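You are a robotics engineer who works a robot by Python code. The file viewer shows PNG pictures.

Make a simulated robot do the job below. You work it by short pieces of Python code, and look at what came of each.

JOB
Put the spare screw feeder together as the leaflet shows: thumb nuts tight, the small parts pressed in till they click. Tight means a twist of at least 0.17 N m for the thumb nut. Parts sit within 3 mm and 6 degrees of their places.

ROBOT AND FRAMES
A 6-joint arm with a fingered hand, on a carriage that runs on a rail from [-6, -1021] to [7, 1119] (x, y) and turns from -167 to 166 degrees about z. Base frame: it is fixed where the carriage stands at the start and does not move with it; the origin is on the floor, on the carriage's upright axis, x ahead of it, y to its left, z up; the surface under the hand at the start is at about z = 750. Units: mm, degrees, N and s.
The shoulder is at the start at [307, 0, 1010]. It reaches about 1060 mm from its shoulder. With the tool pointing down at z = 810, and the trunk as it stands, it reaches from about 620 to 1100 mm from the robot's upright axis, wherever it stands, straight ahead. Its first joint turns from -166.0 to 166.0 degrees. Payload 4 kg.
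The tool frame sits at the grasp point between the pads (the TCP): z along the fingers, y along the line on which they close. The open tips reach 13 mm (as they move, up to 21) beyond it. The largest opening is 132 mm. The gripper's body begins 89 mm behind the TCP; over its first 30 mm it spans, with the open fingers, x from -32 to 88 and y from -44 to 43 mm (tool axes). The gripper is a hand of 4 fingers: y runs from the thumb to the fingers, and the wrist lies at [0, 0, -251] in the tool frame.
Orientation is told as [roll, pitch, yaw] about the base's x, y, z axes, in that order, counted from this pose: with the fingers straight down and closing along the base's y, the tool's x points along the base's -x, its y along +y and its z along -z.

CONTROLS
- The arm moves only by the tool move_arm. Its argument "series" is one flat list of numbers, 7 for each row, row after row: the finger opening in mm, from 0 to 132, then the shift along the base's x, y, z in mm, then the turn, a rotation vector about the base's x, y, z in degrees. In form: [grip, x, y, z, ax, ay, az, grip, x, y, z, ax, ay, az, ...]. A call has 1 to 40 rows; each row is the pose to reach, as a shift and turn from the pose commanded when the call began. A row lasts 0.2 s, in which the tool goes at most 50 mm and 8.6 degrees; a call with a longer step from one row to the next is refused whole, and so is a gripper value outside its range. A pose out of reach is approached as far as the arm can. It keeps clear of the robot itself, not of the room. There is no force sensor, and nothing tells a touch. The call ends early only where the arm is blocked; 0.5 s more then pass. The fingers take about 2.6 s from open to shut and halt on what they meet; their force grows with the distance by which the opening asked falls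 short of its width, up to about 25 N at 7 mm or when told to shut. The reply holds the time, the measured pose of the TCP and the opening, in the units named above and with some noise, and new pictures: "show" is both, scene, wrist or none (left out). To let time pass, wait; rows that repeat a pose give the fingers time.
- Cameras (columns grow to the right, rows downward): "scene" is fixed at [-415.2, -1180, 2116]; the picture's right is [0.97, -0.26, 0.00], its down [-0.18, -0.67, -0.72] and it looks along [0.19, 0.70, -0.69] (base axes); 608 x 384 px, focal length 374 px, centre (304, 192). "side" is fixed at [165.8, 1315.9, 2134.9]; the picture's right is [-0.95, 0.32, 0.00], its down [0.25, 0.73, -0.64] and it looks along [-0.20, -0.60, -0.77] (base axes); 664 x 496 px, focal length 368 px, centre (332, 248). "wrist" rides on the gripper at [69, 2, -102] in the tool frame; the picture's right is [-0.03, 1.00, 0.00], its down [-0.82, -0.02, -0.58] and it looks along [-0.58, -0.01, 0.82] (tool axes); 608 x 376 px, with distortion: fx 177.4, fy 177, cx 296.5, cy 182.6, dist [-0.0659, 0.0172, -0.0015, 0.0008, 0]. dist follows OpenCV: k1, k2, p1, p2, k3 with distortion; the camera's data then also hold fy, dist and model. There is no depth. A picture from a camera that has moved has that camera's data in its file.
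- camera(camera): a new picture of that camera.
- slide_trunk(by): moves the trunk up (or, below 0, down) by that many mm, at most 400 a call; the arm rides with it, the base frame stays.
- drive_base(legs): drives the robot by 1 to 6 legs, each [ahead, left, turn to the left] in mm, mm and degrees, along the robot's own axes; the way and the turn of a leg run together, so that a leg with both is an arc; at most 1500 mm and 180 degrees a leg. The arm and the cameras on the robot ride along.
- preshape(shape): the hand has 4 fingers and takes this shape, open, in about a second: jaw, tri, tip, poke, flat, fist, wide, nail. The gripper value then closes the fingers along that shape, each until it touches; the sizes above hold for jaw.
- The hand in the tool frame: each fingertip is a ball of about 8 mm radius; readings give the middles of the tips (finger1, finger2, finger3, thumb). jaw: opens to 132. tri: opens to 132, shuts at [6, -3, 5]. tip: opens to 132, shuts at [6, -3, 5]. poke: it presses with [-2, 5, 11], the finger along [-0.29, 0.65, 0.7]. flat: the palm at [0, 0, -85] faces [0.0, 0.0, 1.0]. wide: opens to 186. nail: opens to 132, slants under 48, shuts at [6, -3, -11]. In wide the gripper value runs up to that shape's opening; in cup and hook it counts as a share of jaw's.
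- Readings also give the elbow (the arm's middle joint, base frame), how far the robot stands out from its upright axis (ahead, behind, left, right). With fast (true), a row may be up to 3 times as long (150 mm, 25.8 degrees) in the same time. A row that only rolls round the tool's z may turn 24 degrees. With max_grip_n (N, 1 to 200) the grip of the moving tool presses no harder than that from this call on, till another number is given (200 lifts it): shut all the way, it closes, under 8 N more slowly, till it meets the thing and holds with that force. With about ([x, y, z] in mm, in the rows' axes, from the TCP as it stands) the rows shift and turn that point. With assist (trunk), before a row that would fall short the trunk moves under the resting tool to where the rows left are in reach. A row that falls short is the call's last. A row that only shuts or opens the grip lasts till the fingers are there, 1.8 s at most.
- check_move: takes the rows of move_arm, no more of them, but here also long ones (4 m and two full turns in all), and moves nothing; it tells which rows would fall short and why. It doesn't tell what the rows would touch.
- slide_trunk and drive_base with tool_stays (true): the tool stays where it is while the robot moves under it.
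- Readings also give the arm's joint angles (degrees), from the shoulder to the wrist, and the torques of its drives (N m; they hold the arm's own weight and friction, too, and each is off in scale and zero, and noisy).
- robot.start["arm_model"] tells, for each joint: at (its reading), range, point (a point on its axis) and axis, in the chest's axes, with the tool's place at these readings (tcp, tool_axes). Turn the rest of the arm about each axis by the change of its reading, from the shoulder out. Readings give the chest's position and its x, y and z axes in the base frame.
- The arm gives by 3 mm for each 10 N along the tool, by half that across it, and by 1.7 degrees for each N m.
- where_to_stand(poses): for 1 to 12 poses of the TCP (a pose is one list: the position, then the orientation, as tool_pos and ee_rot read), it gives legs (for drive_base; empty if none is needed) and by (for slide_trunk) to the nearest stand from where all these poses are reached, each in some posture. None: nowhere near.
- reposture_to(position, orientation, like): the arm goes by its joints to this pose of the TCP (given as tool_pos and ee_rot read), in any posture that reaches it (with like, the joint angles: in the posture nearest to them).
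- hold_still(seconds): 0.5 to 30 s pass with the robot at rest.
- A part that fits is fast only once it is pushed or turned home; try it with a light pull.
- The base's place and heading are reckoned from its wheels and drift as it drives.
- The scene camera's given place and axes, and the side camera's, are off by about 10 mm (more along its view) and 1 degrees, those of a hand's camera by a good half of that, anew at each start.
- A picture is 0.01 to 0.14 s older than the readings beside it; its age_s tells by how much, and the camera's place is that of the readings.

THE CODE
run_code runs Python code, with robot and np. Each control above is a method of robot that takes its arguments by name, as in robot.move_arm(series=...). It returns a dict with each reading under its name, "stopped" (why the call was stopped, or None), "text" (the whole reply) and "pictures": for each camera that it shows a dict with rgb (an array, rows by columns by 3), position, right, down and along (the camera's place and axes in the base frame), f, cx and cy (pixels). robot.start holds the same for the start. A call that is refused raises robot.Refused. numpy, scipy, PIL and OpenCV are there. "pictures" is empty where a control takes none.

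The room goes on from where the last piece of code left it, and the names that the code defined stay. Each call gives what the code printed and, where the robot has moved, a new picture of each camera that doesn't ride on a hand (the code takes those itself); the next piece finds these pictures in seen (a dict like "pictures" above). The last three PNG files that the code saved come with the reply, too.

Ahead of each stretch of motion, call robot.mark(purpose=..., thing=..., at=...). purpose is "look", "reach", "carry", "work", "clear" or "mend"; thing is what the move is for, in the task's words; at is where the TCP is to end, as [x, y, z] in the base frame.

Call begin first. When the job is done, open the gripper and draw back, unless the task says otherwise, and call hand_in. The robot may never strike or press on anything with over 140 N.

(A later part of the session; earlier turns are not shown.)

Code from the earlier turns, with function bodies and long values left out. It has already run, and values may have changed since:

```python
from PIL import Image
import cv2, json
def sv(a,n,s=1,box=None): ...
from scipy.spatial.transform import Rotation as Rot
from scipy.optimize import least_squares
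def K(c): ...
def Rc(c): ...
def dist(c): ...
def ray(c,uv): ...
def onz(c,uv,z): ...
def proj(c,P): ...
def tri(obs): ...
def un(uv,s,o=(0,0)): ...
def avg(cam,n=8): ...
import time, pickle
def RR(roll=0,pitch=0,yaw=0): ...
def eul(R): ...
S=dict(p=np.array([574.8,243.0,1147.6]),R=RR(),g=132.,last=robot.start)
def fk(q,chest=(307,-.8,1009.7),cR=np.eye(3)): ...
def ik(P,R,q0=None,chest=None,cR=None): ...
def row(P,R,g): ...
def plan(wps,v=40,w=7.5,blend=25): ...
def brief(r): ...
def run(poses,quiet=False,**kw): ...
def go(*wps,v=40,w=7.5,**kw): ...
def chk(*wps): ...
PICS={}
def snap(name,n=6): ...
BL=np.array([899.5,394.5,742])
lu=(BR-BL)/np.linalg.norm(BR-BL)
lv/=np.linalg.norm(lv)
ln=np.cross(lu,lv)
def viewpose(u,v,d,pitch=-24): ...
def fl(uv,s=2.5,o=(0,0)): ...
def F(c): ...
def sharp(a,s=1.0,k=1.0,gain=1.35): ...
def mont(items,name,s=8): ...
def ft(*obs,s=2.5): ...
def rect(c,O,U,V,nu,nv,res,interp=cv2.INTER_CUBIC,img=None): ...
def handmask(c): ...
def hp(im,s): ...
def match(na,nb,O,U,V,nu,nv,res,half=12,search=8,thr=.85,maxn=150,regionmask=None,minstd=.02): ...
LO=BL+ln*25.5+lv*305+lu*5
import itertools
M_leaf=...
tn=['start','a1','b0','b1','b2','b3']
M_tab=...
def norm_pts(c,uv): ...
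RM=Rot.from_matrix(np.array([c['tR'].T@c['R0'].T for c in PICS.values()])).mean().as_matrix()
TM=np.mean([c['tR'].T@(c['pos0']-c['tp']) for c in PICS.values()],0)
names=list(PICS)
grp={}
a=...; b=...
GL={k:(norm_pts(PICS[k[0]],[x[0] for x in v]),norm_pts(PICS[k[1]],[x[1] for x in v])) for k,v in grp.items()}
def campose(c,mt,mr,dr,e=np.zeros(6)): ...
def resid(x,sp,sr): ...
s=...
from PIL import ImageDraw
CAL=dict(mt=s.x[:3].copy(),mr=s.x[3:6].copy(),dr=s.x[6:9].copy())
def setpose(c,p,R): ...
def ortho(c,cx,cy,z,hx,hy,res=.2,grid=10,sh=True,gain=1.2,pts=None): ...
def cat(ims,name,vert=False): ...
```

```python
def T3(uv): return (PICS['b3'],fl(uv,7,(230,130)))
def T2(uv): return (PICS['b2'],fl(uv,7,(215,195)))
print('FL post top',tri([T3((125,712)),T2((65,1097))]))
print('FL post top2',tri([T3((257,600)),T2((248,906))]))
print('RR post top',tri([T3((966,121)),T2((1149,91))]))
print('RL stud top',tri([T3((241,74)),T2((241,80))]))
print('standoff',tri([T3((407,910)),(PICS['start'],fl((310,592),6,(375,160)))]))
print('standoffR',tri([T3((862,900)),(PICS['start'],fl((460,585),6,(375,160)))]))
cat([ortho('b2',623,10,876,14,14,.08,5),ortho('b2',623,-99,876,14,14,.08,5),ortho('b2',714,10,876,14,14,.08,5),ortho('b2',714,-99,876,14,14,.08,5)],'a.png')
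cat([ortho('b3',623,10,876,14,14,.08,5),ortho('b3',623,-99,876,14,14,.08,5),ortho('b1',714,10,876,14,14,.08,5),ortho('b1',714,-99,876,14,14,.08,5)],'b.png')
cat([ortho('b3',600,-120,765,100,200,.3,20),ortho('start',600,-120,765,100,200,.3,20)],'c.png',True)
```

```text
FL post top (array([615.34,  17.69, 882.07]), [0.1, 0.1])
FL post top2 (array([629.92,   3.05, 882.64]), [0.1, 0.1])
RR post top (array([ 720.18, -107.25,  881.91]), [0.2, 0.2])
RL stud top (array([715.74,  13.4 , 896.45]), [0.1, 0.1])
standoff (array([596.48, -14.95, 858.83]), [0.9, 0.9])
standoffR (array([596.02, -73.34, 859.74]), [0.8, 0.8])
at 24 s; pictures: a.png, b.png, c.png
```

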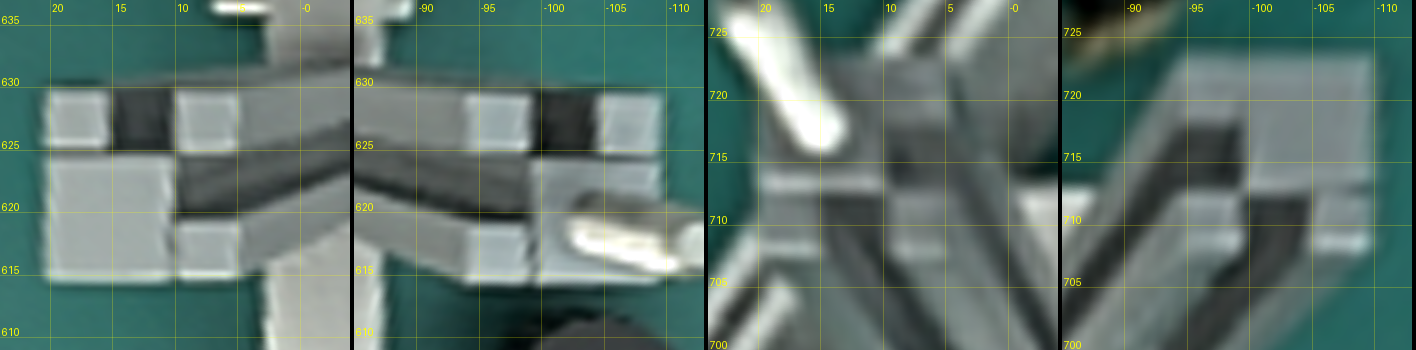

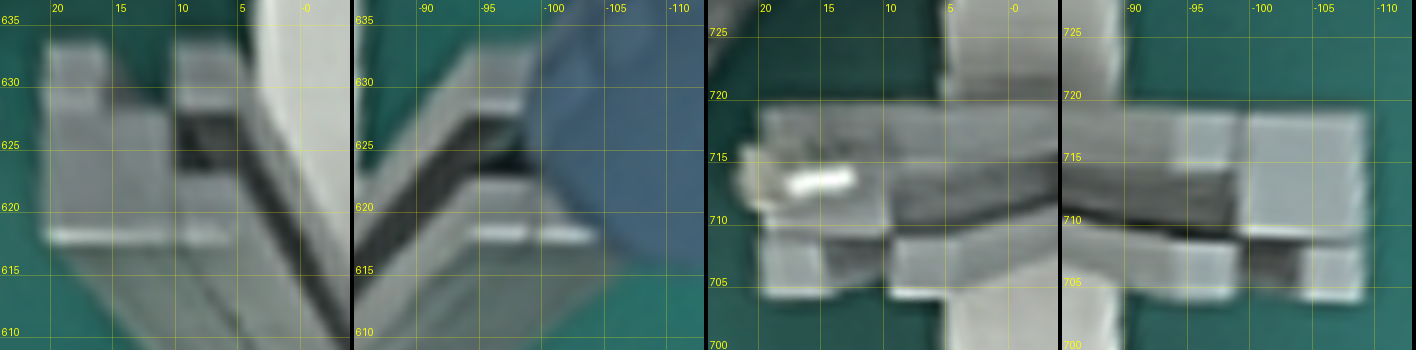

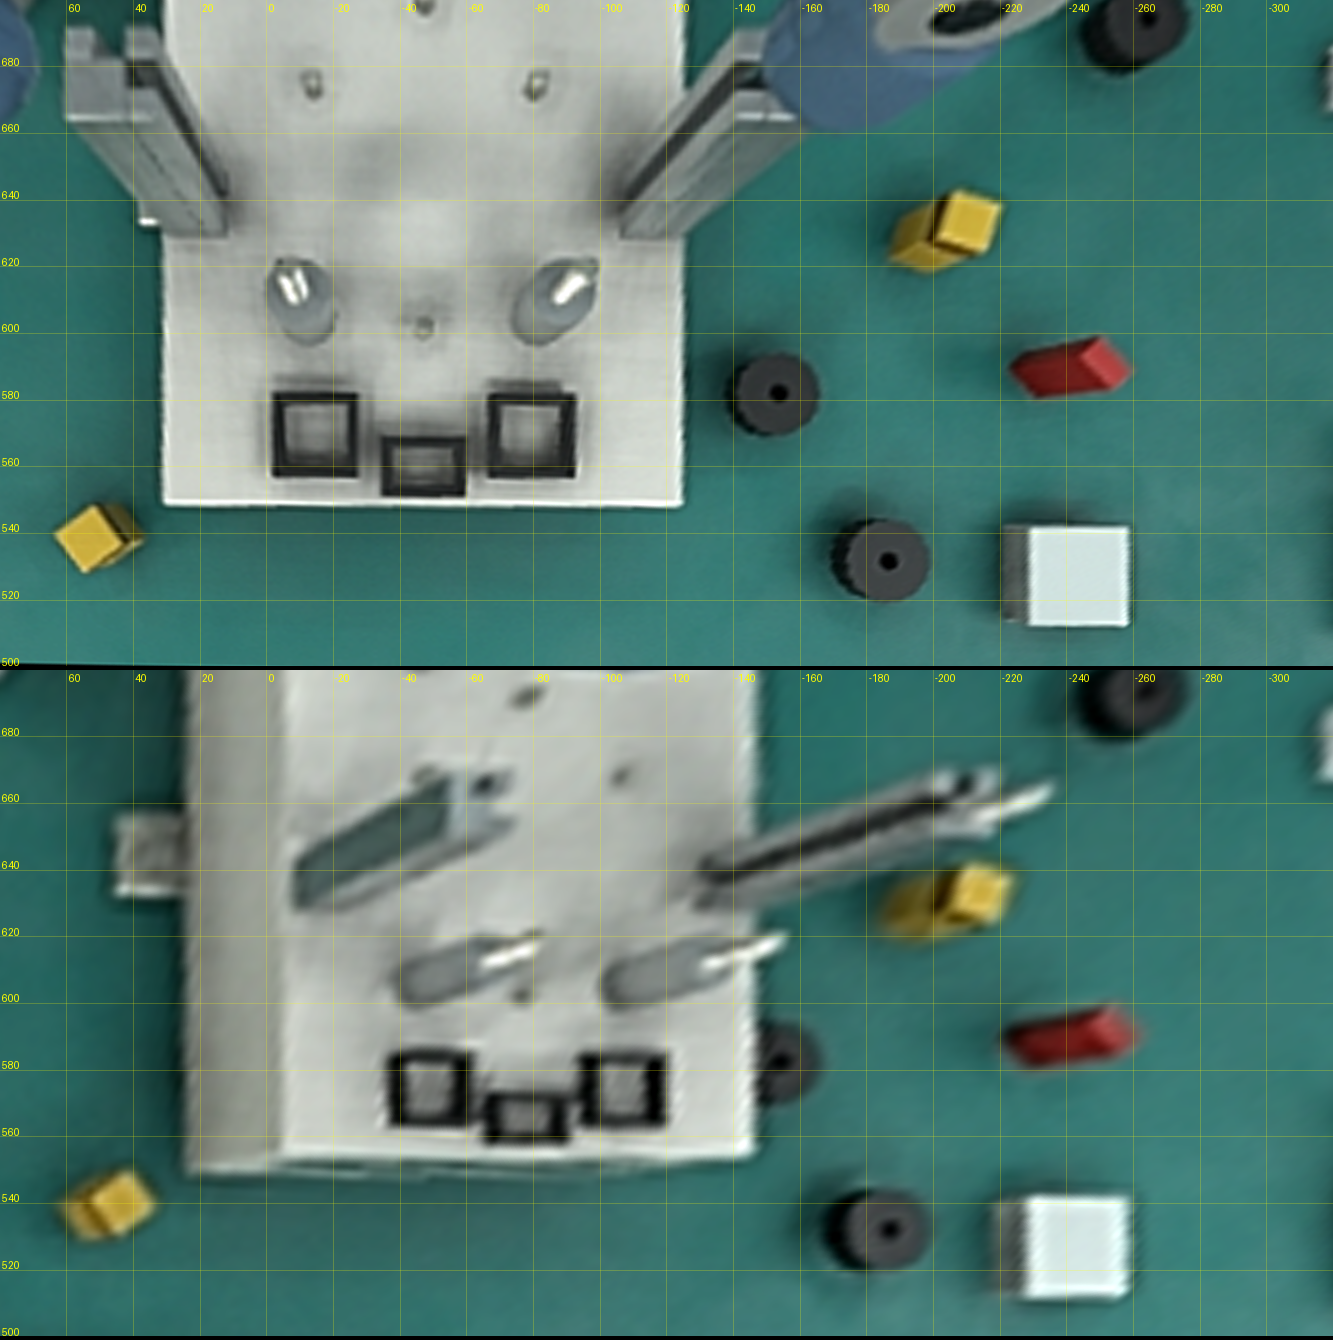

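```python
from scipy.ndimage import map_coordinates
def Rz(a): return Rot.from_rotvec([0,0,np.radians(a)]).as_matrix()
def prism(poly,z0,z1,smooth=False,use=True):
    poly=np.array(poly,float);n=len(poly); z1=np.broadcast_to(z1,n); z0=np.broadcast_to(z0,n)
    return dict(v=np.r_[np.c_[poly,z0],np.c_[poly,z1]],n=n,smooth=smooth,use=use)
def box(x0,x1,y0,y1,z0,z1,use=True):
    x0,x1=min(x0,x1),max(x0,x1);y0,y1=min(y0,y1),max(y0,y1)
    return prism([(x0,y0),(x1,y0),(x1,y1),(x0,y1)],z0,z1,use=use)
_a=np.arange(32)*np.pi/16
def cyl(x,y,r,z0,z1,use=True): return prism(np.c_[x+r*np.cos(_a),y+r*np.sin(_a)],z0,z1,True,use)
def place(prims,p,R): return [dict(q,v=q['v']@R.T+p) for q in prims]
def planes(q):
    v,n=q['v'],q['n']; ce=v.mean(0); i=np.arange(n);j=(i+1)%n
    N=np.cross(v[n+j]-v[i],v[n+i]-v[j]); P=v[i]
    a,b=n//3 if n>4 else 1,2*n//3 if n>4 else 2
    N=np.r_[N,[np.cross(v[a]-v[0],v[b]-v[0]),np.cross(v[n+a]-v[n],v[n+b]-v[n])]];P=np.r_[P,[v[0],v[n]]]
    N/=np.linalg.norm(N,axis=1)[:,None]+1e-12; N*=np.sign(((P-ce)*N).sum(1))[:,None]; return N,(N*P).sum(1)
def samples(prims,c,step=2.,mask=True):
    C=c['position']; pl=[planes(q) for q in prims]; off=np.cumsum([0]+[len(q['v']) for q in prims]); V=np.concatenate([q['v'] for q in prims]); UV=proj(c,V); out=[]
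    for k,q in enumerate(prims):
        if not q['use']:continue
        n=q['n'];N,D=pl[k];fr=N@C-D>0;o=off[k]
        for i in range(n):
            j=(i+1)%n; E=[]
            if fr[i] or fr[n]:E.append((i,j))
            if fr[i] or fr[n+1]:E.append((n+i,n+j))
            if (fr[i]!=fr[i-1]) or (not q['smooth'] and fr[i]):E.append((i,n+i))
            for a,b in E:
                L=np.linalg.norm(UV[o+a]-UV[o+b])
                if not L<1500: continue
                if q['smooth'] and b!=a+n:
                    if L>=step*.7 or i%max(1,int(step*.7/max(L,.1)))==0: out.append((o+a,o+b,.5))
                elif L>2.5:
                    m=max(1,int((L-2)/step)); out+=[(o+a,o+b,t) for t in (1+(np.arange(m)+.5)*(L-2)/m)/L]
    if not out: return np.zeros(0,int),np.zeros(0,int),np.zeros(0)
    out=np.array(out);a,b,t=out[:,0].astype(int),out[:,1].astype(int),out[:,2]; X=V[a]+(V[b]-V[a])*t[:,None]
    Q=(X-C)@Rc(c).T; uv=proj(c,X); ok=(Q[:,2]>10)&(np.hypot(Q[:,0],Q[:,1])<2.2*Q[:,2])&(uv[:,0]>4)&(uv[:,0]<c['rgb'].shape[1]-5)&(uv[:,1]>4)&(uv[:,1]<c['rgb'].shape[0]-5)
    d=C-X
    for N,D in pl:
        num=(D-.08)[None]-X@N.T; den=d@N.T
        with np.errstate(divide='ignore',invalid='ignore'): tt=num/den
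        lo=np.where(den<0,tt,-np.inf).max(1);hi=np.where(den>0,tt,np.inf).min(1); ok&=~((np.maximum(lo,0)<np.minimum(hi,1)))
    if mask:
        m=getmask(c); ii=np.clip(np.nan_to_num(uv).round().astype(int),0,[m.shape[1]-1,m.shape[0]-1]); ok&=m[ii[:,1],ii[:,0]]>0
    return a[ok],b[ok],t[ok]
def getmask(c):
    if 'mask' not in c:
        m=handmask(c) if c['rgb'].shape[0]==376 and c.get('oldmask',True) else np.ones(c['rgb'].shape[:2],np.uint8)*255
        c['mask']=m
    return c['mask']
GAM=1.0
def measure(prims,c,w=2.5,step=2.,thr=5.):
    a,b,t=samples(prims,c,step); V=np.concatenate([q['v'] for q in prims])
    if len(a)==0: return None
    X=V[a]+(V[b]-V[a])*t[:,None]; dX=V[b]-V[a]; dX/=np.linalg.norm(dX,axis=1)[:,None]
    uv=proj(c,X); T=proj(c,X+.05*dX)-uv; T/=np.linalg.norm(T,axis=1)[:,None]; Nn=np.c_[-T[:,1],T[:,0]]
    if c.get('gam')!=GAM:
        from scipy.ndimage import spline_filter
        f=(c['rgb']/160.)**GAM*160; c['spl']=[spline_filter(cv2.GaussianBlur(f[...,k],(0,0),.5)) for k in range(3)]; c['gam']=GAM
    ss=np.arange(-w-.75,w+.76,.25); G=uv[:,None,None]+ss[None,:,None,None]*Nn[:,None,None]+np.array([-.8,0,.8])[None,None,:,None]*T[:,None,None]
    pr=np.stack([map_coordinates(c['spl'][k],[G[...,1],G[...,0]],prefilter=False,mode='nearest').mean(2) for k in range(3)],-1)
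    g=np.linalg.norm(pr[:,2:]-pr[:,:-2],axis=2)*2/1.73; s1=ss[1:-1]
    pk=(g[:,1:-1]>=g[:,2:])&(g[:,1:-1]>g[:,:-2]); sc_=np.where(pk,np.sqrt(g[:,1:-1])*np.exp(-.5*(s1[1:-1]/(w*.6))**2),0); k=sc_.argmax(1)+1; i=np.arange(len(k))
    g0,gm,gp=g[i,k],g[i,k-1],g[i,k+1]; off=s1[k]+.25*.5*(gm-gp)/np.minimum(gm-2*g0+gp,-1e-6); ok=(sc_.max(1)>0)&(g0>thr)
    return dict(a=a[ok],b=b[ok],t=t[ok],uv=(uv+off[:,None]*Nn)[ok],N=Nn[ok],w=np.clip(g0[ok]/20,.2,1))
def eres(V,c,m): 
    X=V[m['a']]+(V[m['b']]-V[m['a']])*m['t'][:,None]; return ((proj(c,X)-m['uv'])*m['N']).sum(1)*m['w']
def allv(prims): return np.concatenate([q['v'] for q in prims])
def overlay(c,prims,s=7,pad=14,bx=None,gain=1.25,mask=False,col=(255,0,255)):
    c=PICS[c] if isinstance(c,str) else c
    a,b,t=samples(prims,c,1.,mask); V=allv(prims); uv=proj(c,V[a]+(V[b]-V[a])*t[:,None]) if len(a) else proj(c,V); H,W=c['rgb'].shape[:2]; flip=H==376
    if flip: uv=np.array([W-1,H-1])-uv
    if bx is None: bx=(max(0,int(uv[:,0].min()-pad)),max(0,int(uv[:,1].min()-pad)),min(W,int(uv[:,0].max()+pad)),min(H,int(uv[:,1].max()+pad)))
    im=Image.fromarray(sharp(F(c) if flip else c['rgb'],1,.7,gain)).crop(bx); im=im.resize((int(im.width*s),int(im.height*s)),Image.BICUBIC); d=ImageDraw.Draw(im)
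    for u,v in (uv-bx[:2]+.5)*s-.5: d.ellipse([u-.9,v-.9,u+.9,v+.9],fill=col)
    return im
BP=dict(x=648.3,y=-44.4,z=811.,yaw=0.,L=98.,W=64.,H=60.,pf=-26.,pr=65.,py=54.8,ph=71.,pc=2.4,sx=-81.,sy=26.5,so=10.3,si=7.5,sh=4.,rx=-89.,rox=7.3,roy=10.3,ox=-52.,oy=28.8,orad=6.5,oh=29.,st=49.,sr=2.3,ts=86.,tox=2.4,toy=2.4)
def basemodel(B,pegs=False):
    P=[box(-B['L'],B['L'],-B['W'],B['W'],-B['H'],0)]; e=B['pc']
    for x,dx in((B['pf'],-1),(B['pr'],1)):
        for dy in(1,-1):
            y=dy*B['py']; bb=lambda a0,a1,b0,b1: box(x+dx*a0*e,x+dx*a1*e,y+dy*b0*e,y+dy*b1*e,0,B['ph'])
            P+=[bb(-1,3,-1,3),bb(-3,-1,1,3),bb(1,3,-3,-1),bb(-3,-1,-3,-1)]
            if dx==dy: P.append(cyl(x+dx*B['tox'],y+dy*B['toy'],B['sr'],B['ph'],B['ts']))
    wt=B['so']-B['si']
    for x,y,hx,hy in((B['sx'],B['sy'],B['so'],B['so']),(B['sx'],-B['sy'],B['so'],B['so']),(B['rx'],0,B['rox'],B['roy'])):
        P+=[box(x-hx,x-hx+wt,y-hy,y+hy,0,B['sh']),box(x+hx,x+hx-wt,y-hy,y+hy,0,B['sh']),box(x-hx,x+hx,y-hy,y-hy+wt,0,B['sh']),box(x-hx,x+hx,y+hy,y+hy-wt,0,B['sh'])]
    for dy in(1,-1): P+=[cyl(B['ox'],dy*B['oy'],B['orad'],0,B['oh']),cyl(B['ox'],dy*B['oy'],B['sr'],B['oh'],B['st'])]
    return place(P,np.array([B['x'],B['y'],B['z']]),Rz(B['yaw']))
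cat([overlay('b3',basemodel(BP),5),overlay('b2',basemodel(BP),4)],'a.png'); cat([overlay('a1',basemodel(BP),5),overlay('start',basemodel(BP),6)],'b.png')
```

```text
at 24 s; pictures: a.png, b.png
```

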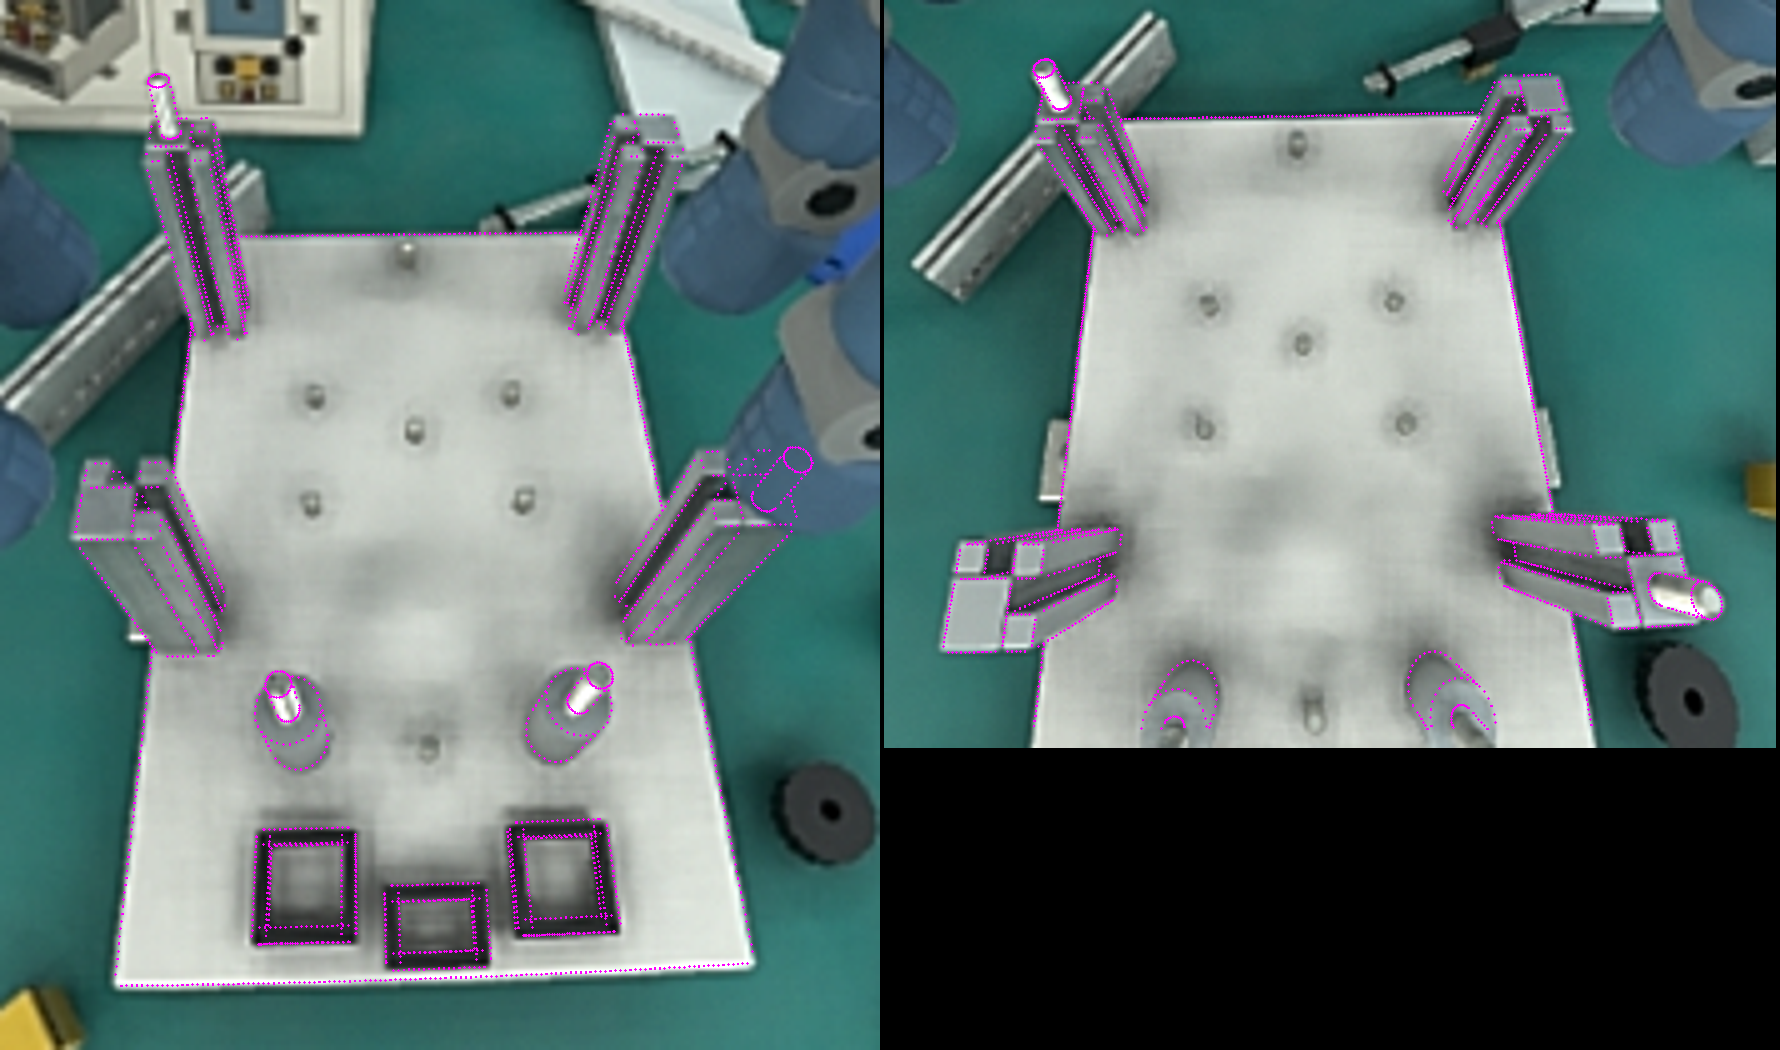

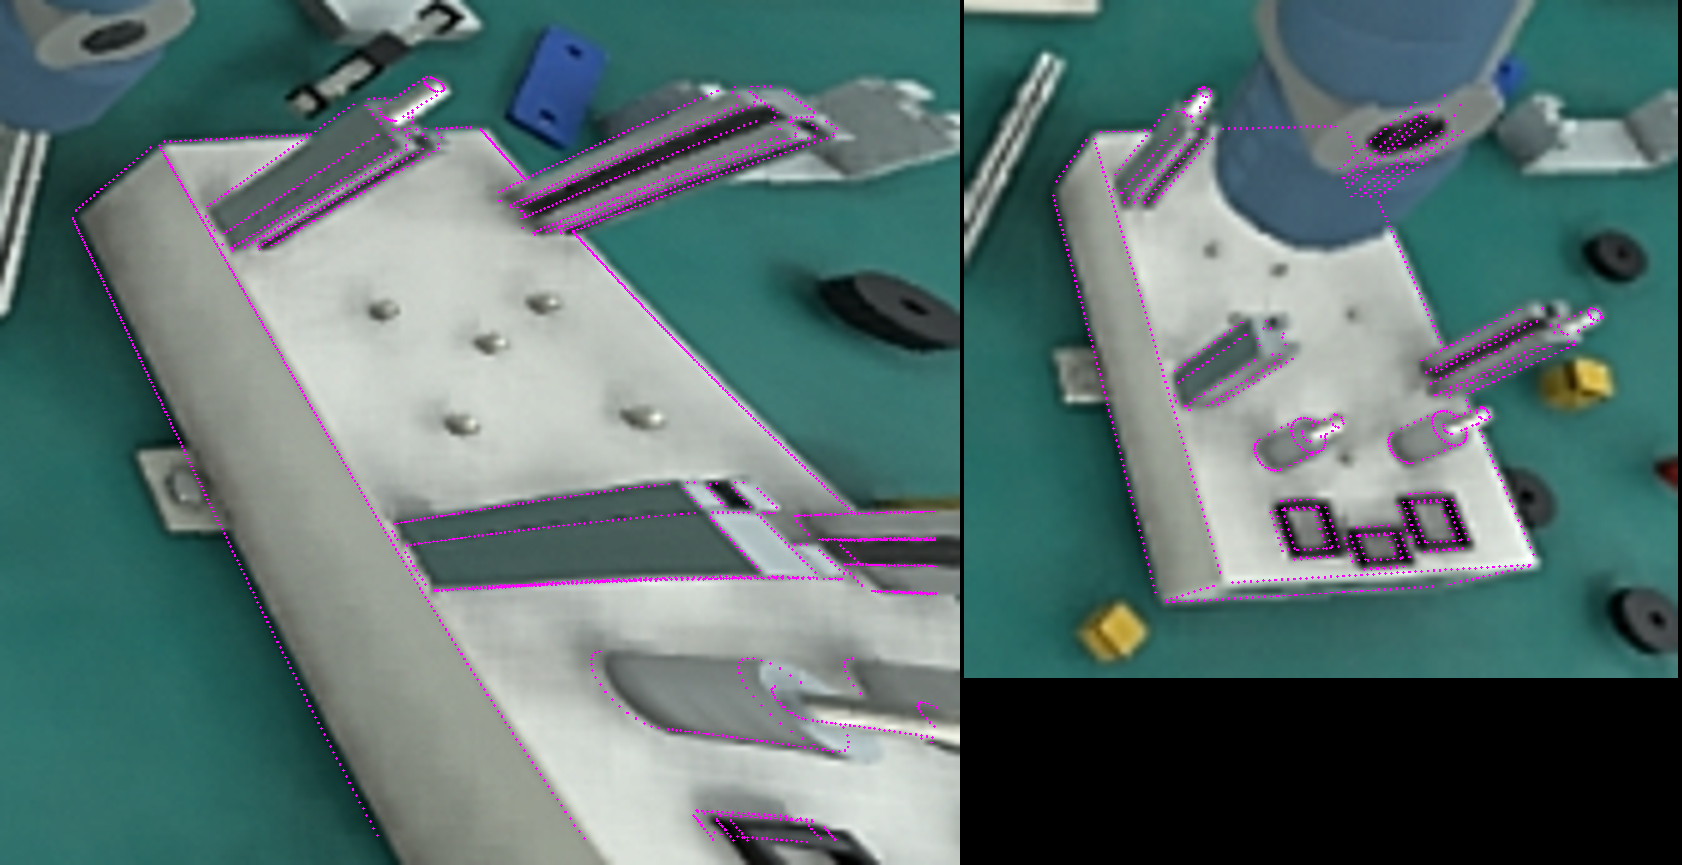

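```python
BP.update(oh=31.,ox=-52.5,st=50.)
leafx=s.x[9:12].copy()
EV={n:s.x[12:].reshape(-1,6)[i].copy() for i,n in enumerate(names)}
def globalBA(bviews,keys,iters=2,w=2.,extra=None,extraviews=(),sp=.45,sr=.07):
    global leafx
    vn=list(dict.fromkeys(names+list(bviews)+list(extraviews)))
    for it in range(iters):
        M={n:measure(basemodel(BP),PICS[n],w,step=3.) for n in bviews}
        b0=np.array([BP[k] for k in keys]); x0=np.r_[CAL['mt'],CAL['mr'],CAL['dr'],leafx,np.concatenate([EV.get(n,np.zeros(6)) for n in vn]),b0]; nv=len(vn)
        cache={}
        def f(x):
            E=x[12:12+6*nv].reshape(-1,6); r=[resid(x[:12+6*len(names)],sp,sr),(E[len(names):,:3]/sp).ravel(),(E[len(names):,3:]/sr).ravel()]
            xb=x[12+6*nv:]; key=xb.tobytes()
            if key not in cache: cache[key]=allv(basemodel({**BP,**dict(zip(keys,xb))}))
            V=cache[key]; CC={}
            for i,n in enumerate(vn):
                if n in bviews or n in extraviews:
                    c=dict(PICS[n]); setpose(c,*campose(c,x[:3],x[3:6],x[6:9],E[i])); CC[n]=c
            for n in bviews: r.append(eres(V,CC[n],M[n])/.35)
            if extra: r.append(extra(CC,x))
            r.append((xb-b0)/2); return np.concatenate(r)
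        s_=least_squares(f,x0,loss='soft_l1',max_nfev=15); x=s_.x
        CAL.update(mt=x[:3],mr=x[3:6],dr=x[6:9]); leafx=x[9:12]; BP.update(dict(zip(keys,map(float,x[12+6*nv:]))))
        for i,n in enumerate(vn): EV[n]=x[12+6*i:18+6*i]; setpose(PICS[n],*campose(PICS[n],x[:3],x[3:6],x[6:9],EV[n]))
    V=allv(basemodel(BP)); print({n:round(float(np.median(np.abs(eres(V,PICS[n],M[n])))),3) for n in bviews})
    print(CAL,np.sqrt(np.diag(np.linalg.inv(s_.jac.T@s_.jac)))[:9]); print({k:round(v,2) for k,v in BP.items()})
    for n in vn: print(n,EV[n])
t0=time.time()
globalBA(['start','a1','b0','b1','b2','b3'],list(BP),iters=3); print(time.time()-t0)
cat([overlay('b3',basemodel(BP),5),overlay('b2',basemodel(BP),4)],'a.png')
```

```text
{'start': 0.216, 'a1': 0.181, 'b0': 0.11, 'b1': 0.125, 'b2': 0.148, 'b3': 0.138}
{'mt': array([-0.22, -0.23, -0.25]), 'mr': array([0.27, 0.38, 0.09]), 'dr': array([ 0.63, -0.44, -0.03])} [1.13 1.91 1.16 0.04 0.04 0.07 0.51 0.48 0.06]
{'x': 648.51, 'y': -44.37, 'z': 812.53, 'yaw': -0.23, 'L': 97.52, 'W': 63.57, 'H': 58.57, 'pf': -24.63, 'pr': 64.95, 'py': 54.83, 'ph': 69.89, 'pc': 2.45, 'sx': -80.34, 'sy': 26.11, 'so': 10.33, 'si': 7.34, 'sh': 2.94, 'rx': -87.88, 'rox': 7.45, 'roy': 10.28, 'ox': -51.47, 'oy': 27.91, 'orad': 6.93, 'oh': 30.24, 'st': 50.87, 'sr': 2.13, 'ts': 85.07, 'tox': 2.5, 'toy': 2.55}
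start [ 0.06 -0.07  0.33 -0.04 -0.06  0.02]
a1 [ 0.37  0.2  -0.46 -0.06  0.02  0.02]
L1 [-0.36 -0.75  0.15  0.01 -0.02  0.01]
L2 [0.35 0.11 0.57 0.06 0.02 0.01]
L3 [-0.11  0.82 -1.7   0.03  0.   -0.05]
b0 [-0.25 -0.28  0.83  0.14  0.03  0.01]
b1 [ 0.54 -0.1  -0.4   0.01 -0.    0.05]
b2 [-0.11  0.22 -0.2  -0.05 -0.05 -0.04]
b3 [-0.27 -0.09  0.07 -0.02  0.05 -0.01]
27.389075756072998
at 24 s; pictures: a.png
```

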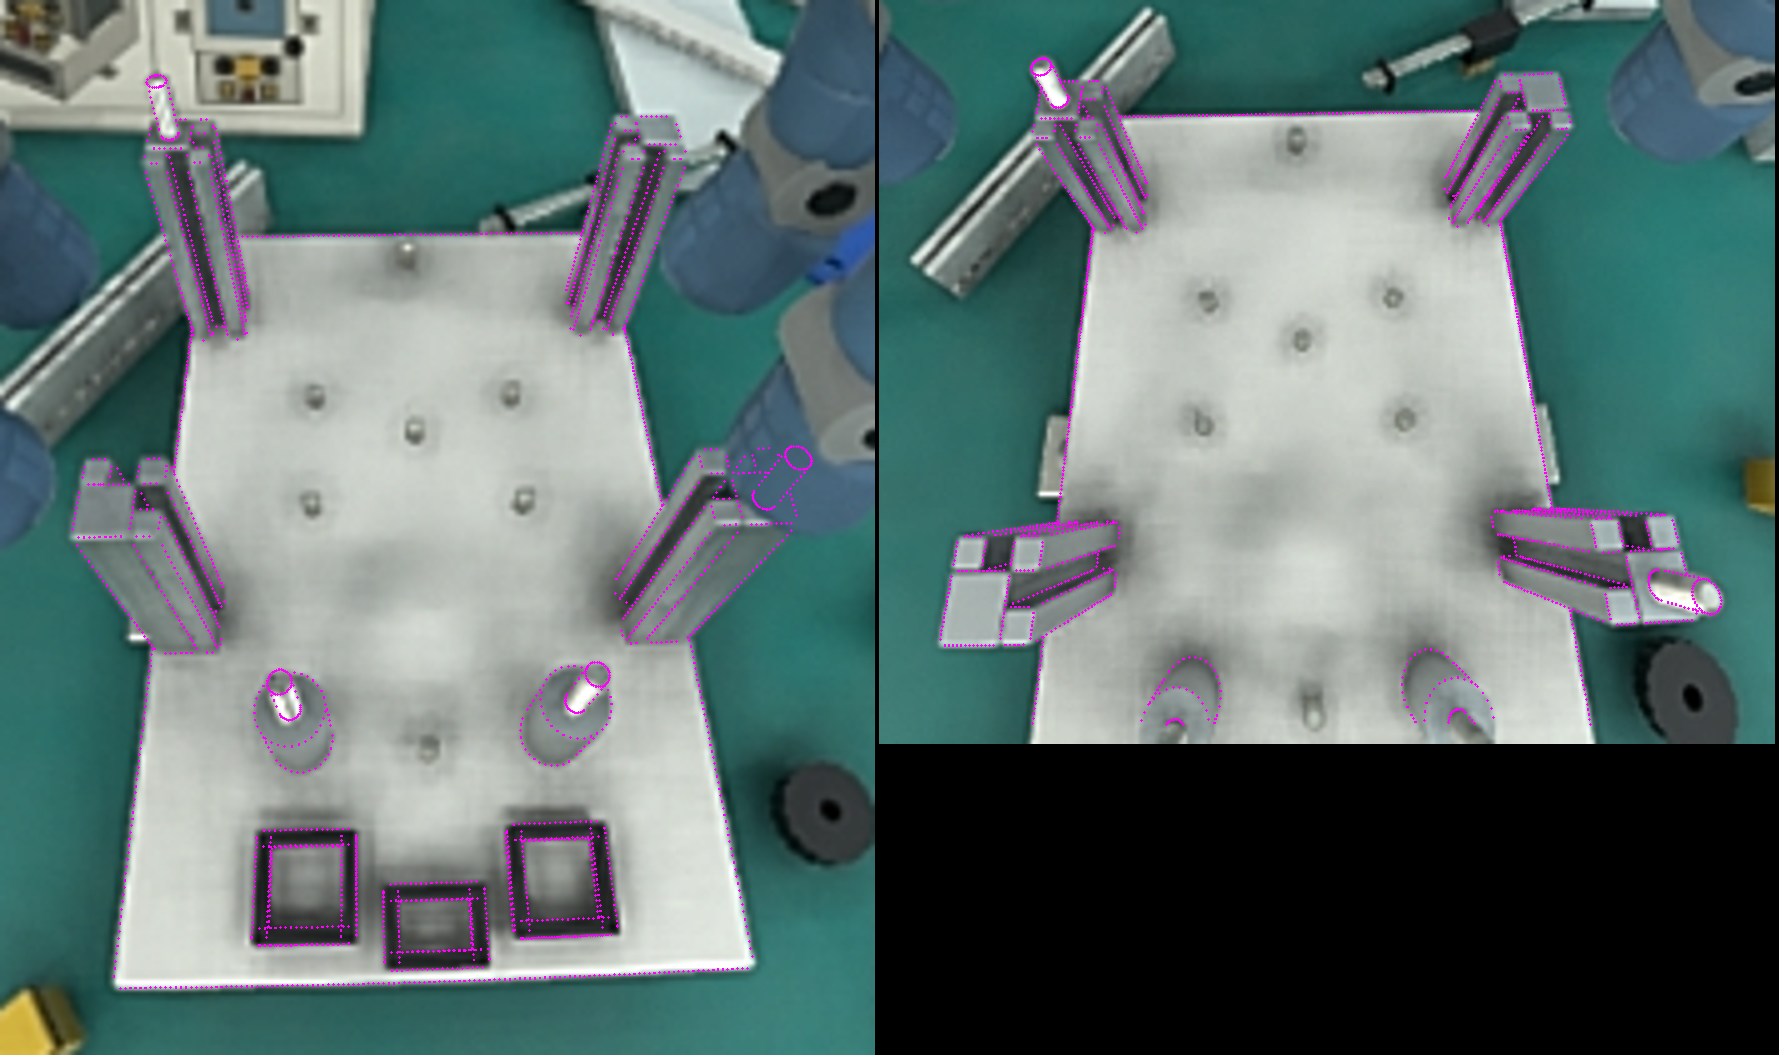

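```python
def nouse(prims): return [dict(q,use=False) for q in prims]
def fitobj(fn,P,keys,views,occ=(),ws=(3,2,1.5),sig=None,step=1.,thr=4.,verbose=True):
    P=dict(P); occ=nouse(list(occ)); cs=[PICS[v] if isinstance(v,str) else v for v in views]; p0=np.array([P[k] for k in keys],float); sg=np.array([(sig or {}).get(k,3.) for k in keys])
    for w in ws:
        M=[measure(fn(P)+occ,c,w,step,thr) for c in cs]
        def f(x):
            V=allv(fn({**P,**dict(zip(keys,x))})); return np.concatenate([eres(V,c,m)/.35 for c,m in zip(cs,M) if m is not None]+[(x-p0)/sg])
        s_=least_squares(f,[P[k] for k in keys],loss='soft_l1' if w>1.6 else 'cauchy'); P.update(dict(zip(keys,map(float,s_.x))))
    sd_=np.sqrt(np.diag(np.linalg.inv(s_.jac.T@s_.jac)))
    if verbose: print(' '.join('%s=%.2f(%.2f)'%(k,P[k],e) for k,e in zip(keys,sd_)),'| n',len(s_.fun),'med',round(np.median(np.abs(s_.fun))*.35,2))
    return P
def PR(P): return np.array([P['x'],P['y'],P['z']]),Rot.from_euler('xyz',[P.get('rx',0),P.get('ry',0),P.get('yaw',0)],degrees=True).as_matrix()
def mbox(P): return place([box(-P['a']/2,P['a']/2,-P['b']/2,P['b']/2,0,P['h'])],*PR(P))
def mcyl(P): return place([cyl(0,0,P['r'],0,P['h'])],*PR(P))
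TZ=753.5
for nm,uv3,uvs in[('y1',(590,833),(98,795)),('y2',(1062,616),(568,546)),('red',(1160,688),(697,632)),('green',(1385,742),(960,692))]:
    print(nm,tri([(PICS['b3'],fl(uv3)),(PICS['start'],fl(uvs,6,(375,160)))]))
A3=sharp(F(PICS['b3']),1,.7,1.3);A2=sharp(F(PICS['b2']),1,.7,1.3)
mont([(A3,(220,312,256,348)),(A3,(404,232,440,268)),(A3,(440,258,476,294)),(A3,(524,276,568,312))],'a.png',10)
mont([(A2,(418,294,456,330)),(A2,(460,334,506,372))],'b.png',10)
```

```text
y1 (array([540.5 ,  48.78, 777.68]), [1.1, 1.1])
y2 (array([ 630.57, -200.72,  777.64]), [0.3, 0.3])
red (array([ 590.61, -241.94,  775.79]), [0.3, 0.3])
green (array([ 562.2 , -331.59,  785.73]), [0.5, 0.5])
at 24 s; pictures: a.png, b.png
```

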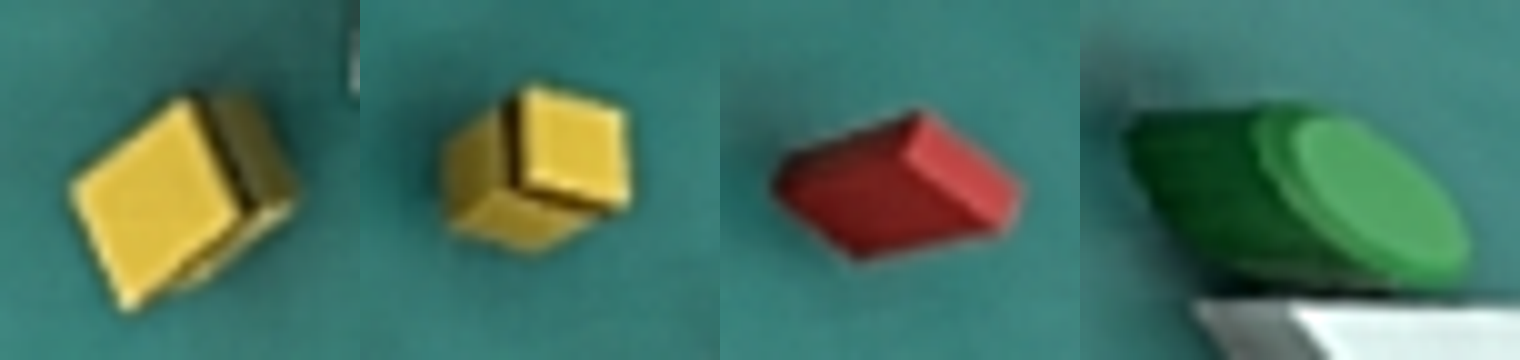

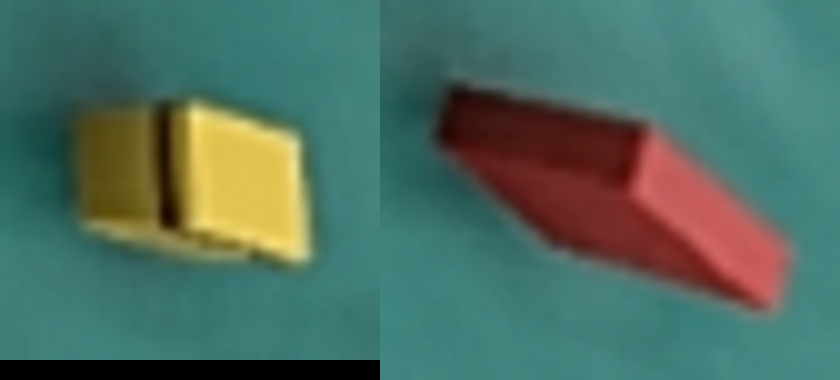

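```python
def mgreen(P): return place([cyl(0,0,P['r'],0,P['h']),cyl(0,0,P['r2'],P['h'],P['h']+P['h2'])],*PR(P))
bm=basemodel(BP)
Y1=fitobj(mbox,dict(x=540,y=48.5,z=TZ,yaw=35,a=14,b=14,h=24),['x','y','z','yaw','a','b','h'],['b3','start'],bm,sig=dict(yaw=20))
Y2=fitobj(mbox,dict(x=630.5,y=-200.5,z=TZ,yaw=-15,a=14,b=14,h=24),['x','y','z','yaw','a','b','h'],['b3','start','b2'],bm,sig=dict(yaw=20))
RD=fitobj(mbox,dict(x=590.5,y=-241,z=TZ,yaw=40,a=14,b=8,h=25),['x','y','z','yaw','a','b','h'],['b3','start','b2'],bm,sig=dict(yaw=20))
GR=fitobj(mgreen,dict(x=565,y=-336,z=TZ,r=10,r2=8,h=20,h2=3),['x','y','r','r2','h','h2'],['b3','start'],bm,ws=(5,3,2,1.5))
cat([cat([overlay(v,f(P),9,8) for f,P in((mbox,Y1),(mbox,Y2),(mbox,RD),(mgreen,GR))],None) for v in('b3','start')]+[cat([overlay('b2',f(P),9,8) for f,P in((mbox,Y2),(mbox,RD))],None)],'a.png',True)
# fingertip spheres
def toolcam(c=None):
    R=Rot.from_rotvec(np.radians(CAL['mr'])).as_matrix()@RM; d=dict(c if c else PICS['b3']); d.pop('mask',None); d['oldmask']=False; setpose(d,TM+CAL['mt'],R); return d
def sphere_outline(c,P,r,n=60):
    d=np.array(P)-c['position'];D=np.linalg.norm(d);d/=D;u=np.cross(d,[0,1,0.01]);u/=np.linalg.norm(u);v=np.cross(d,u);a=np.arange(n)*2*np.pi/n
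    return proj(c,P-d*r*r/D+r*np.sqrt(1-r*r/D/D)*(np.outer(np.cos(a),u)+np.outer(np.sin(a),v)))
def tipview(n,bx,s=6,r=8):
    c=toolcam(PICS[n]); im=Image.fromarray(sharp(F(c),1,.7,1.6)).crop(bx); im=im.resize((im.width*s,im.height*s),Image.BICUBIC); d=ImageDraw.Draw(im)
    for t in c['tips']:
        for u,v in (np.array([607,375])-sphere_outline(c,t,r)-bx[:2]+.5)*s-.5: d.ellipse([u-1,v-1,u+1,v+1],fill=(255,0,255))
    return im
cat([tipview('b3',(170,150,450,245),5),tipview('start',(170,150,450,245),5)],'b.png',True)
```

```text
x=540.63(0.07) y=49.08(0.13) z=753.45(0.81) yaw=36.66(0.73) a=13.87(0.14) b=13.96(0.14) h=25.71(0.87) | n 113 med 0.07
x=630.90(0.08) y=-201.48(0.31) z=753.40(0.58) yaw=-18.10(0.81) a=13.87(0.15) b=14.54(0.20) h=24.52(0.44) | n 183 med 0.12
x=590.06(0.05) y=-237.42(0.22) z=753.36(0.35) yaw=44.10(0.78) a=13.24(0.15) b=7.56(0.11) h=28.27(0.25) | n 221 med 0.07
x=563.73(0.12) y=-352.82(0.44) r=11.20(0.13) r2=7.65(0.32) h=7.17(0.70) h2=5.98(0.68) | n 143 med 0.19
at 24 s; pictures: a.png, b.png
```

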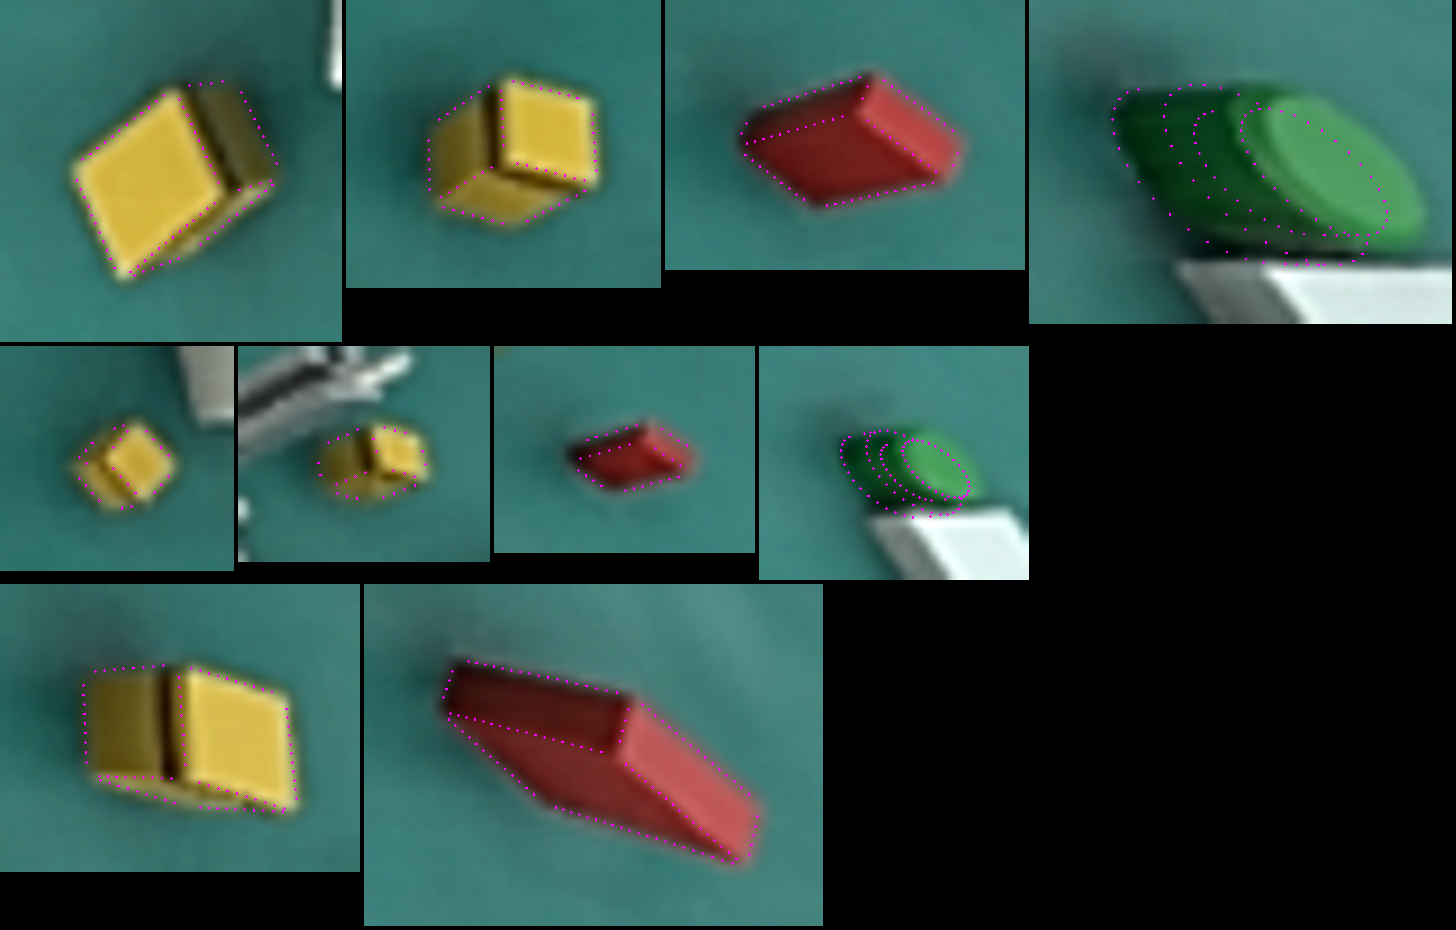

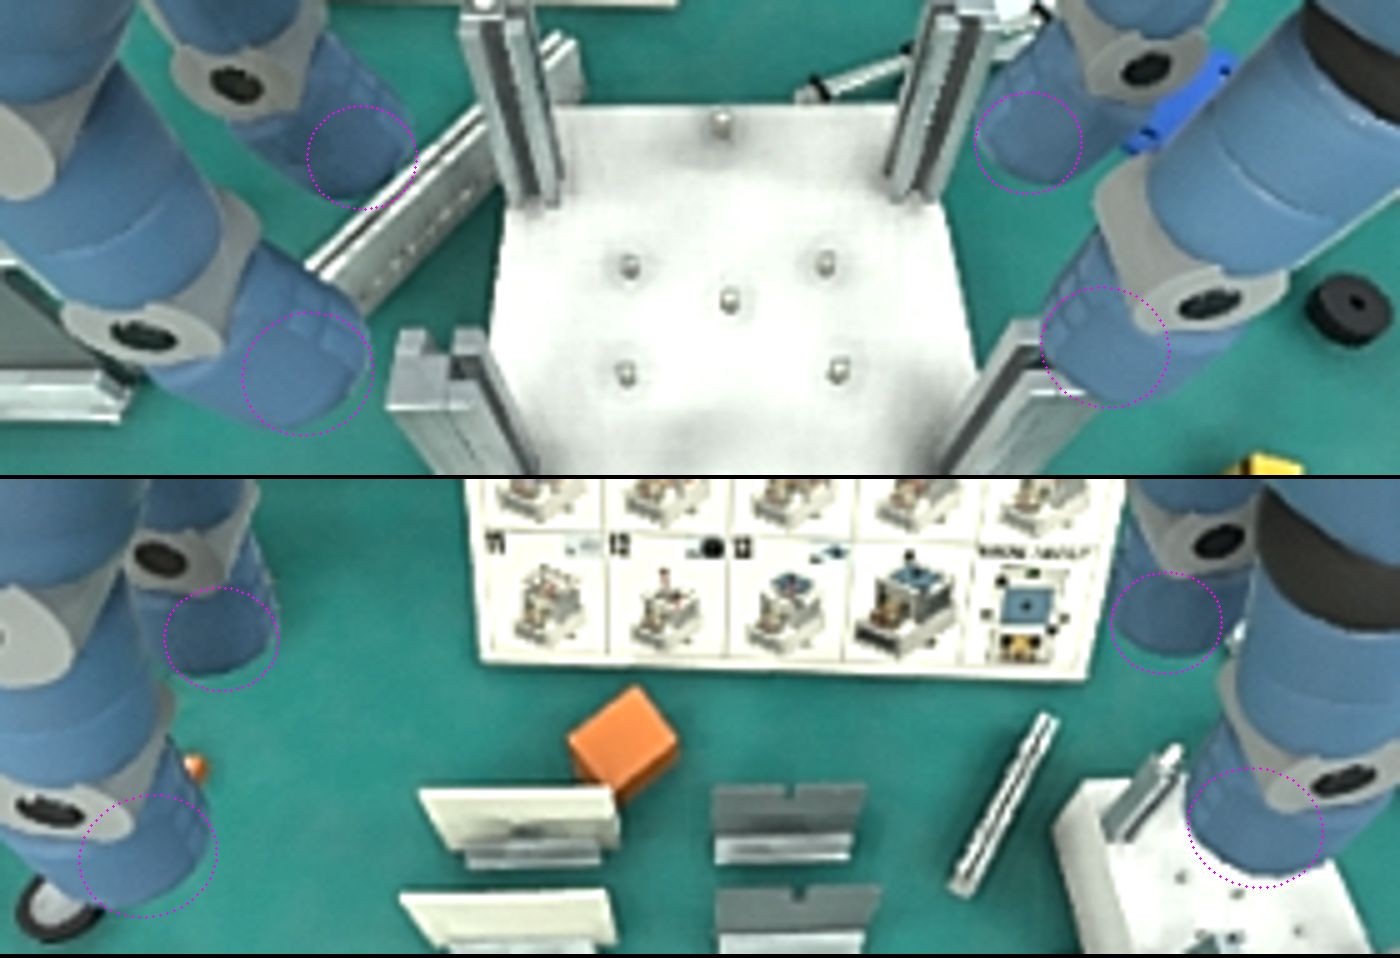

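```python
GR=fitobj(mgreen,dict(x=563.7,y=-353,z=TZ,r=10.5,r2=9,h=15,h2=2.5),['x','y','r','r2','h','h2'],['b3','start'],bm,ws=(2,1.5))
_snap=snap
def toolpose(c):
    R=Rc(c).T@(Rot.from_rotvec(np.radians(CAL['mr'])).as_matrix()@RM).T; return c['position']-R@(TM+CAL['mt']),R
def capmask(c):
    """hand mask from colour-free geometry: capsules from the palm to each tip"""
    t=toolcam(c); m=np.ones((376,608),np.uint8)*255
    for tip,bx,sy in zip(c['tips'],(18,-18,-18,18),(1,1,-1,-1)):
        tip=np.array(tip); kn=np.array([(bx+tip[0])/2,sy*(28+.55*abs(tip[1])),min(-42,tip[2]-40)]); root=np.array([bx,sy*40,-88.])
        for a,b,r0,r1 in((tip,kn,11,16),(kn,root,16,20)):
            for s_ in np.linspace(0,1,8):
                uv=sphere_outline(t,a+(b-a)*s_,r0+(r1-r0)*s_,24); cv2.fillConvexPoly(m,cv2.convexHull(np.clip(uv,-2000,2000).round().astype(np.int32)),0)
    m[330:,60:540]=0; m[:3]=0;m[:,:25]=0;m[:,-25:]=0
    return m
def snap(name,n=8):
    c=_snap(name,n); c['pos0']=np.array(c['position']).copy(); c['R0']=Rc(c).copy(); c['grp']=1; c['q']=S['last']['joint angles']; c['tq']=S['last']['joint torques']
    # fuse the two readings of the pose
    c['R0']=Rot.from_matrix([c['R0'].T,c['tR']@RM]).mean().as_matrix().T; c['pos0']=(c['pos0']+c['tp']+c['R0'].T@RM.T@TM)/2
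    setpose(c,*campose(c,CAL['mt'],CAL['mr'],CAL['dr'])); c['mask']=capmask(c); return c
def show(c,name='a.png',s=2.5,bx=None,gain=1.2):
    c=PICS[c] if isinstance(c,str) else c; im=Image.fromarray(sharp(F(c),1,.5,gain))
    if bx: im=im.crop(bx)
    im=im.resize((int(im.width*s),int(im.height*s)),Image.BICUBIC)
    if name: im.save(name)
    return im
robot.mark(purpose='reach',thing='yellow sensor block',at=[544,44,775])
r=robot.preshape(shape='tip'); S['last']=r; S['g']=r['grip_width']; print(r['text'])
go(([565,25,915],RR(0,0,-30),70),([541,49,860],RR(0,0,-53.3),40))
c=snap('y1a'); print(S['last']['fingertips']); show(c); sv(c['mask'][::-1,::-1].copy(),'b.png',1)
```

```text
x=563.47(0.10) y=-352.51(0.43) r=11.08(0.11) r2=9.02(0.20) h=15.76(0.38) h2=2.05(0.40) | n 193 med 0.21
t: 24.6
tool_pos: [624.9, -36.0, 919.2]
ee_rot: [-0.1, 0.2, 0.1]
grip_width: 128.8
shape: tip
fingertips: [[18.2, 74.9, 5.0], [-18.3, 73.7, 4.2], [-18.0, -73.3, 4.9], [18.9, -73.6, 4.8]]
joint angles: [47.0, 15.0, 0.0, 120.1, -0.2, 45.2, -84.5]
joint torques: [0.61, -14.48, 0.32, -6.75, -0.03, 0.13, -0.08]
elbow: [333.2, -61.5, 1410.0]
trunk travel left (down, up): [-325.0, 303.0]
robot x, y, heading: [-2.5, -321.4, 52.3]
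stands out: [1406.0, 820.0, 1116.0, 668.0]
chest position: [186.6, -76.8, 1010.3]
chest axes: [[0.6108, 0.7918, 0.0], [-0.7918, 0.6108, 0.0], [0.0, 0.0, 1.0]]
t 26.8 pos [540.5, 50.0, 860.6] rot [-0.2, 0.1, -53.3] grip 39.2 | cmd [541.  49. 860.] [  0.    0.  -53.3] | q [32.8, 14.5, 0.0, 133.8, 0.0, 31.9, -17.1] stopped: None
[[17.8, 25.3, 4.6], [-19.1, 24.7, 4.3], [-18.6, -25.6, 4.1], [17.9, -25.4, 4.2]]
at 27 s; pictures: scene, side, a.png, b.png
```

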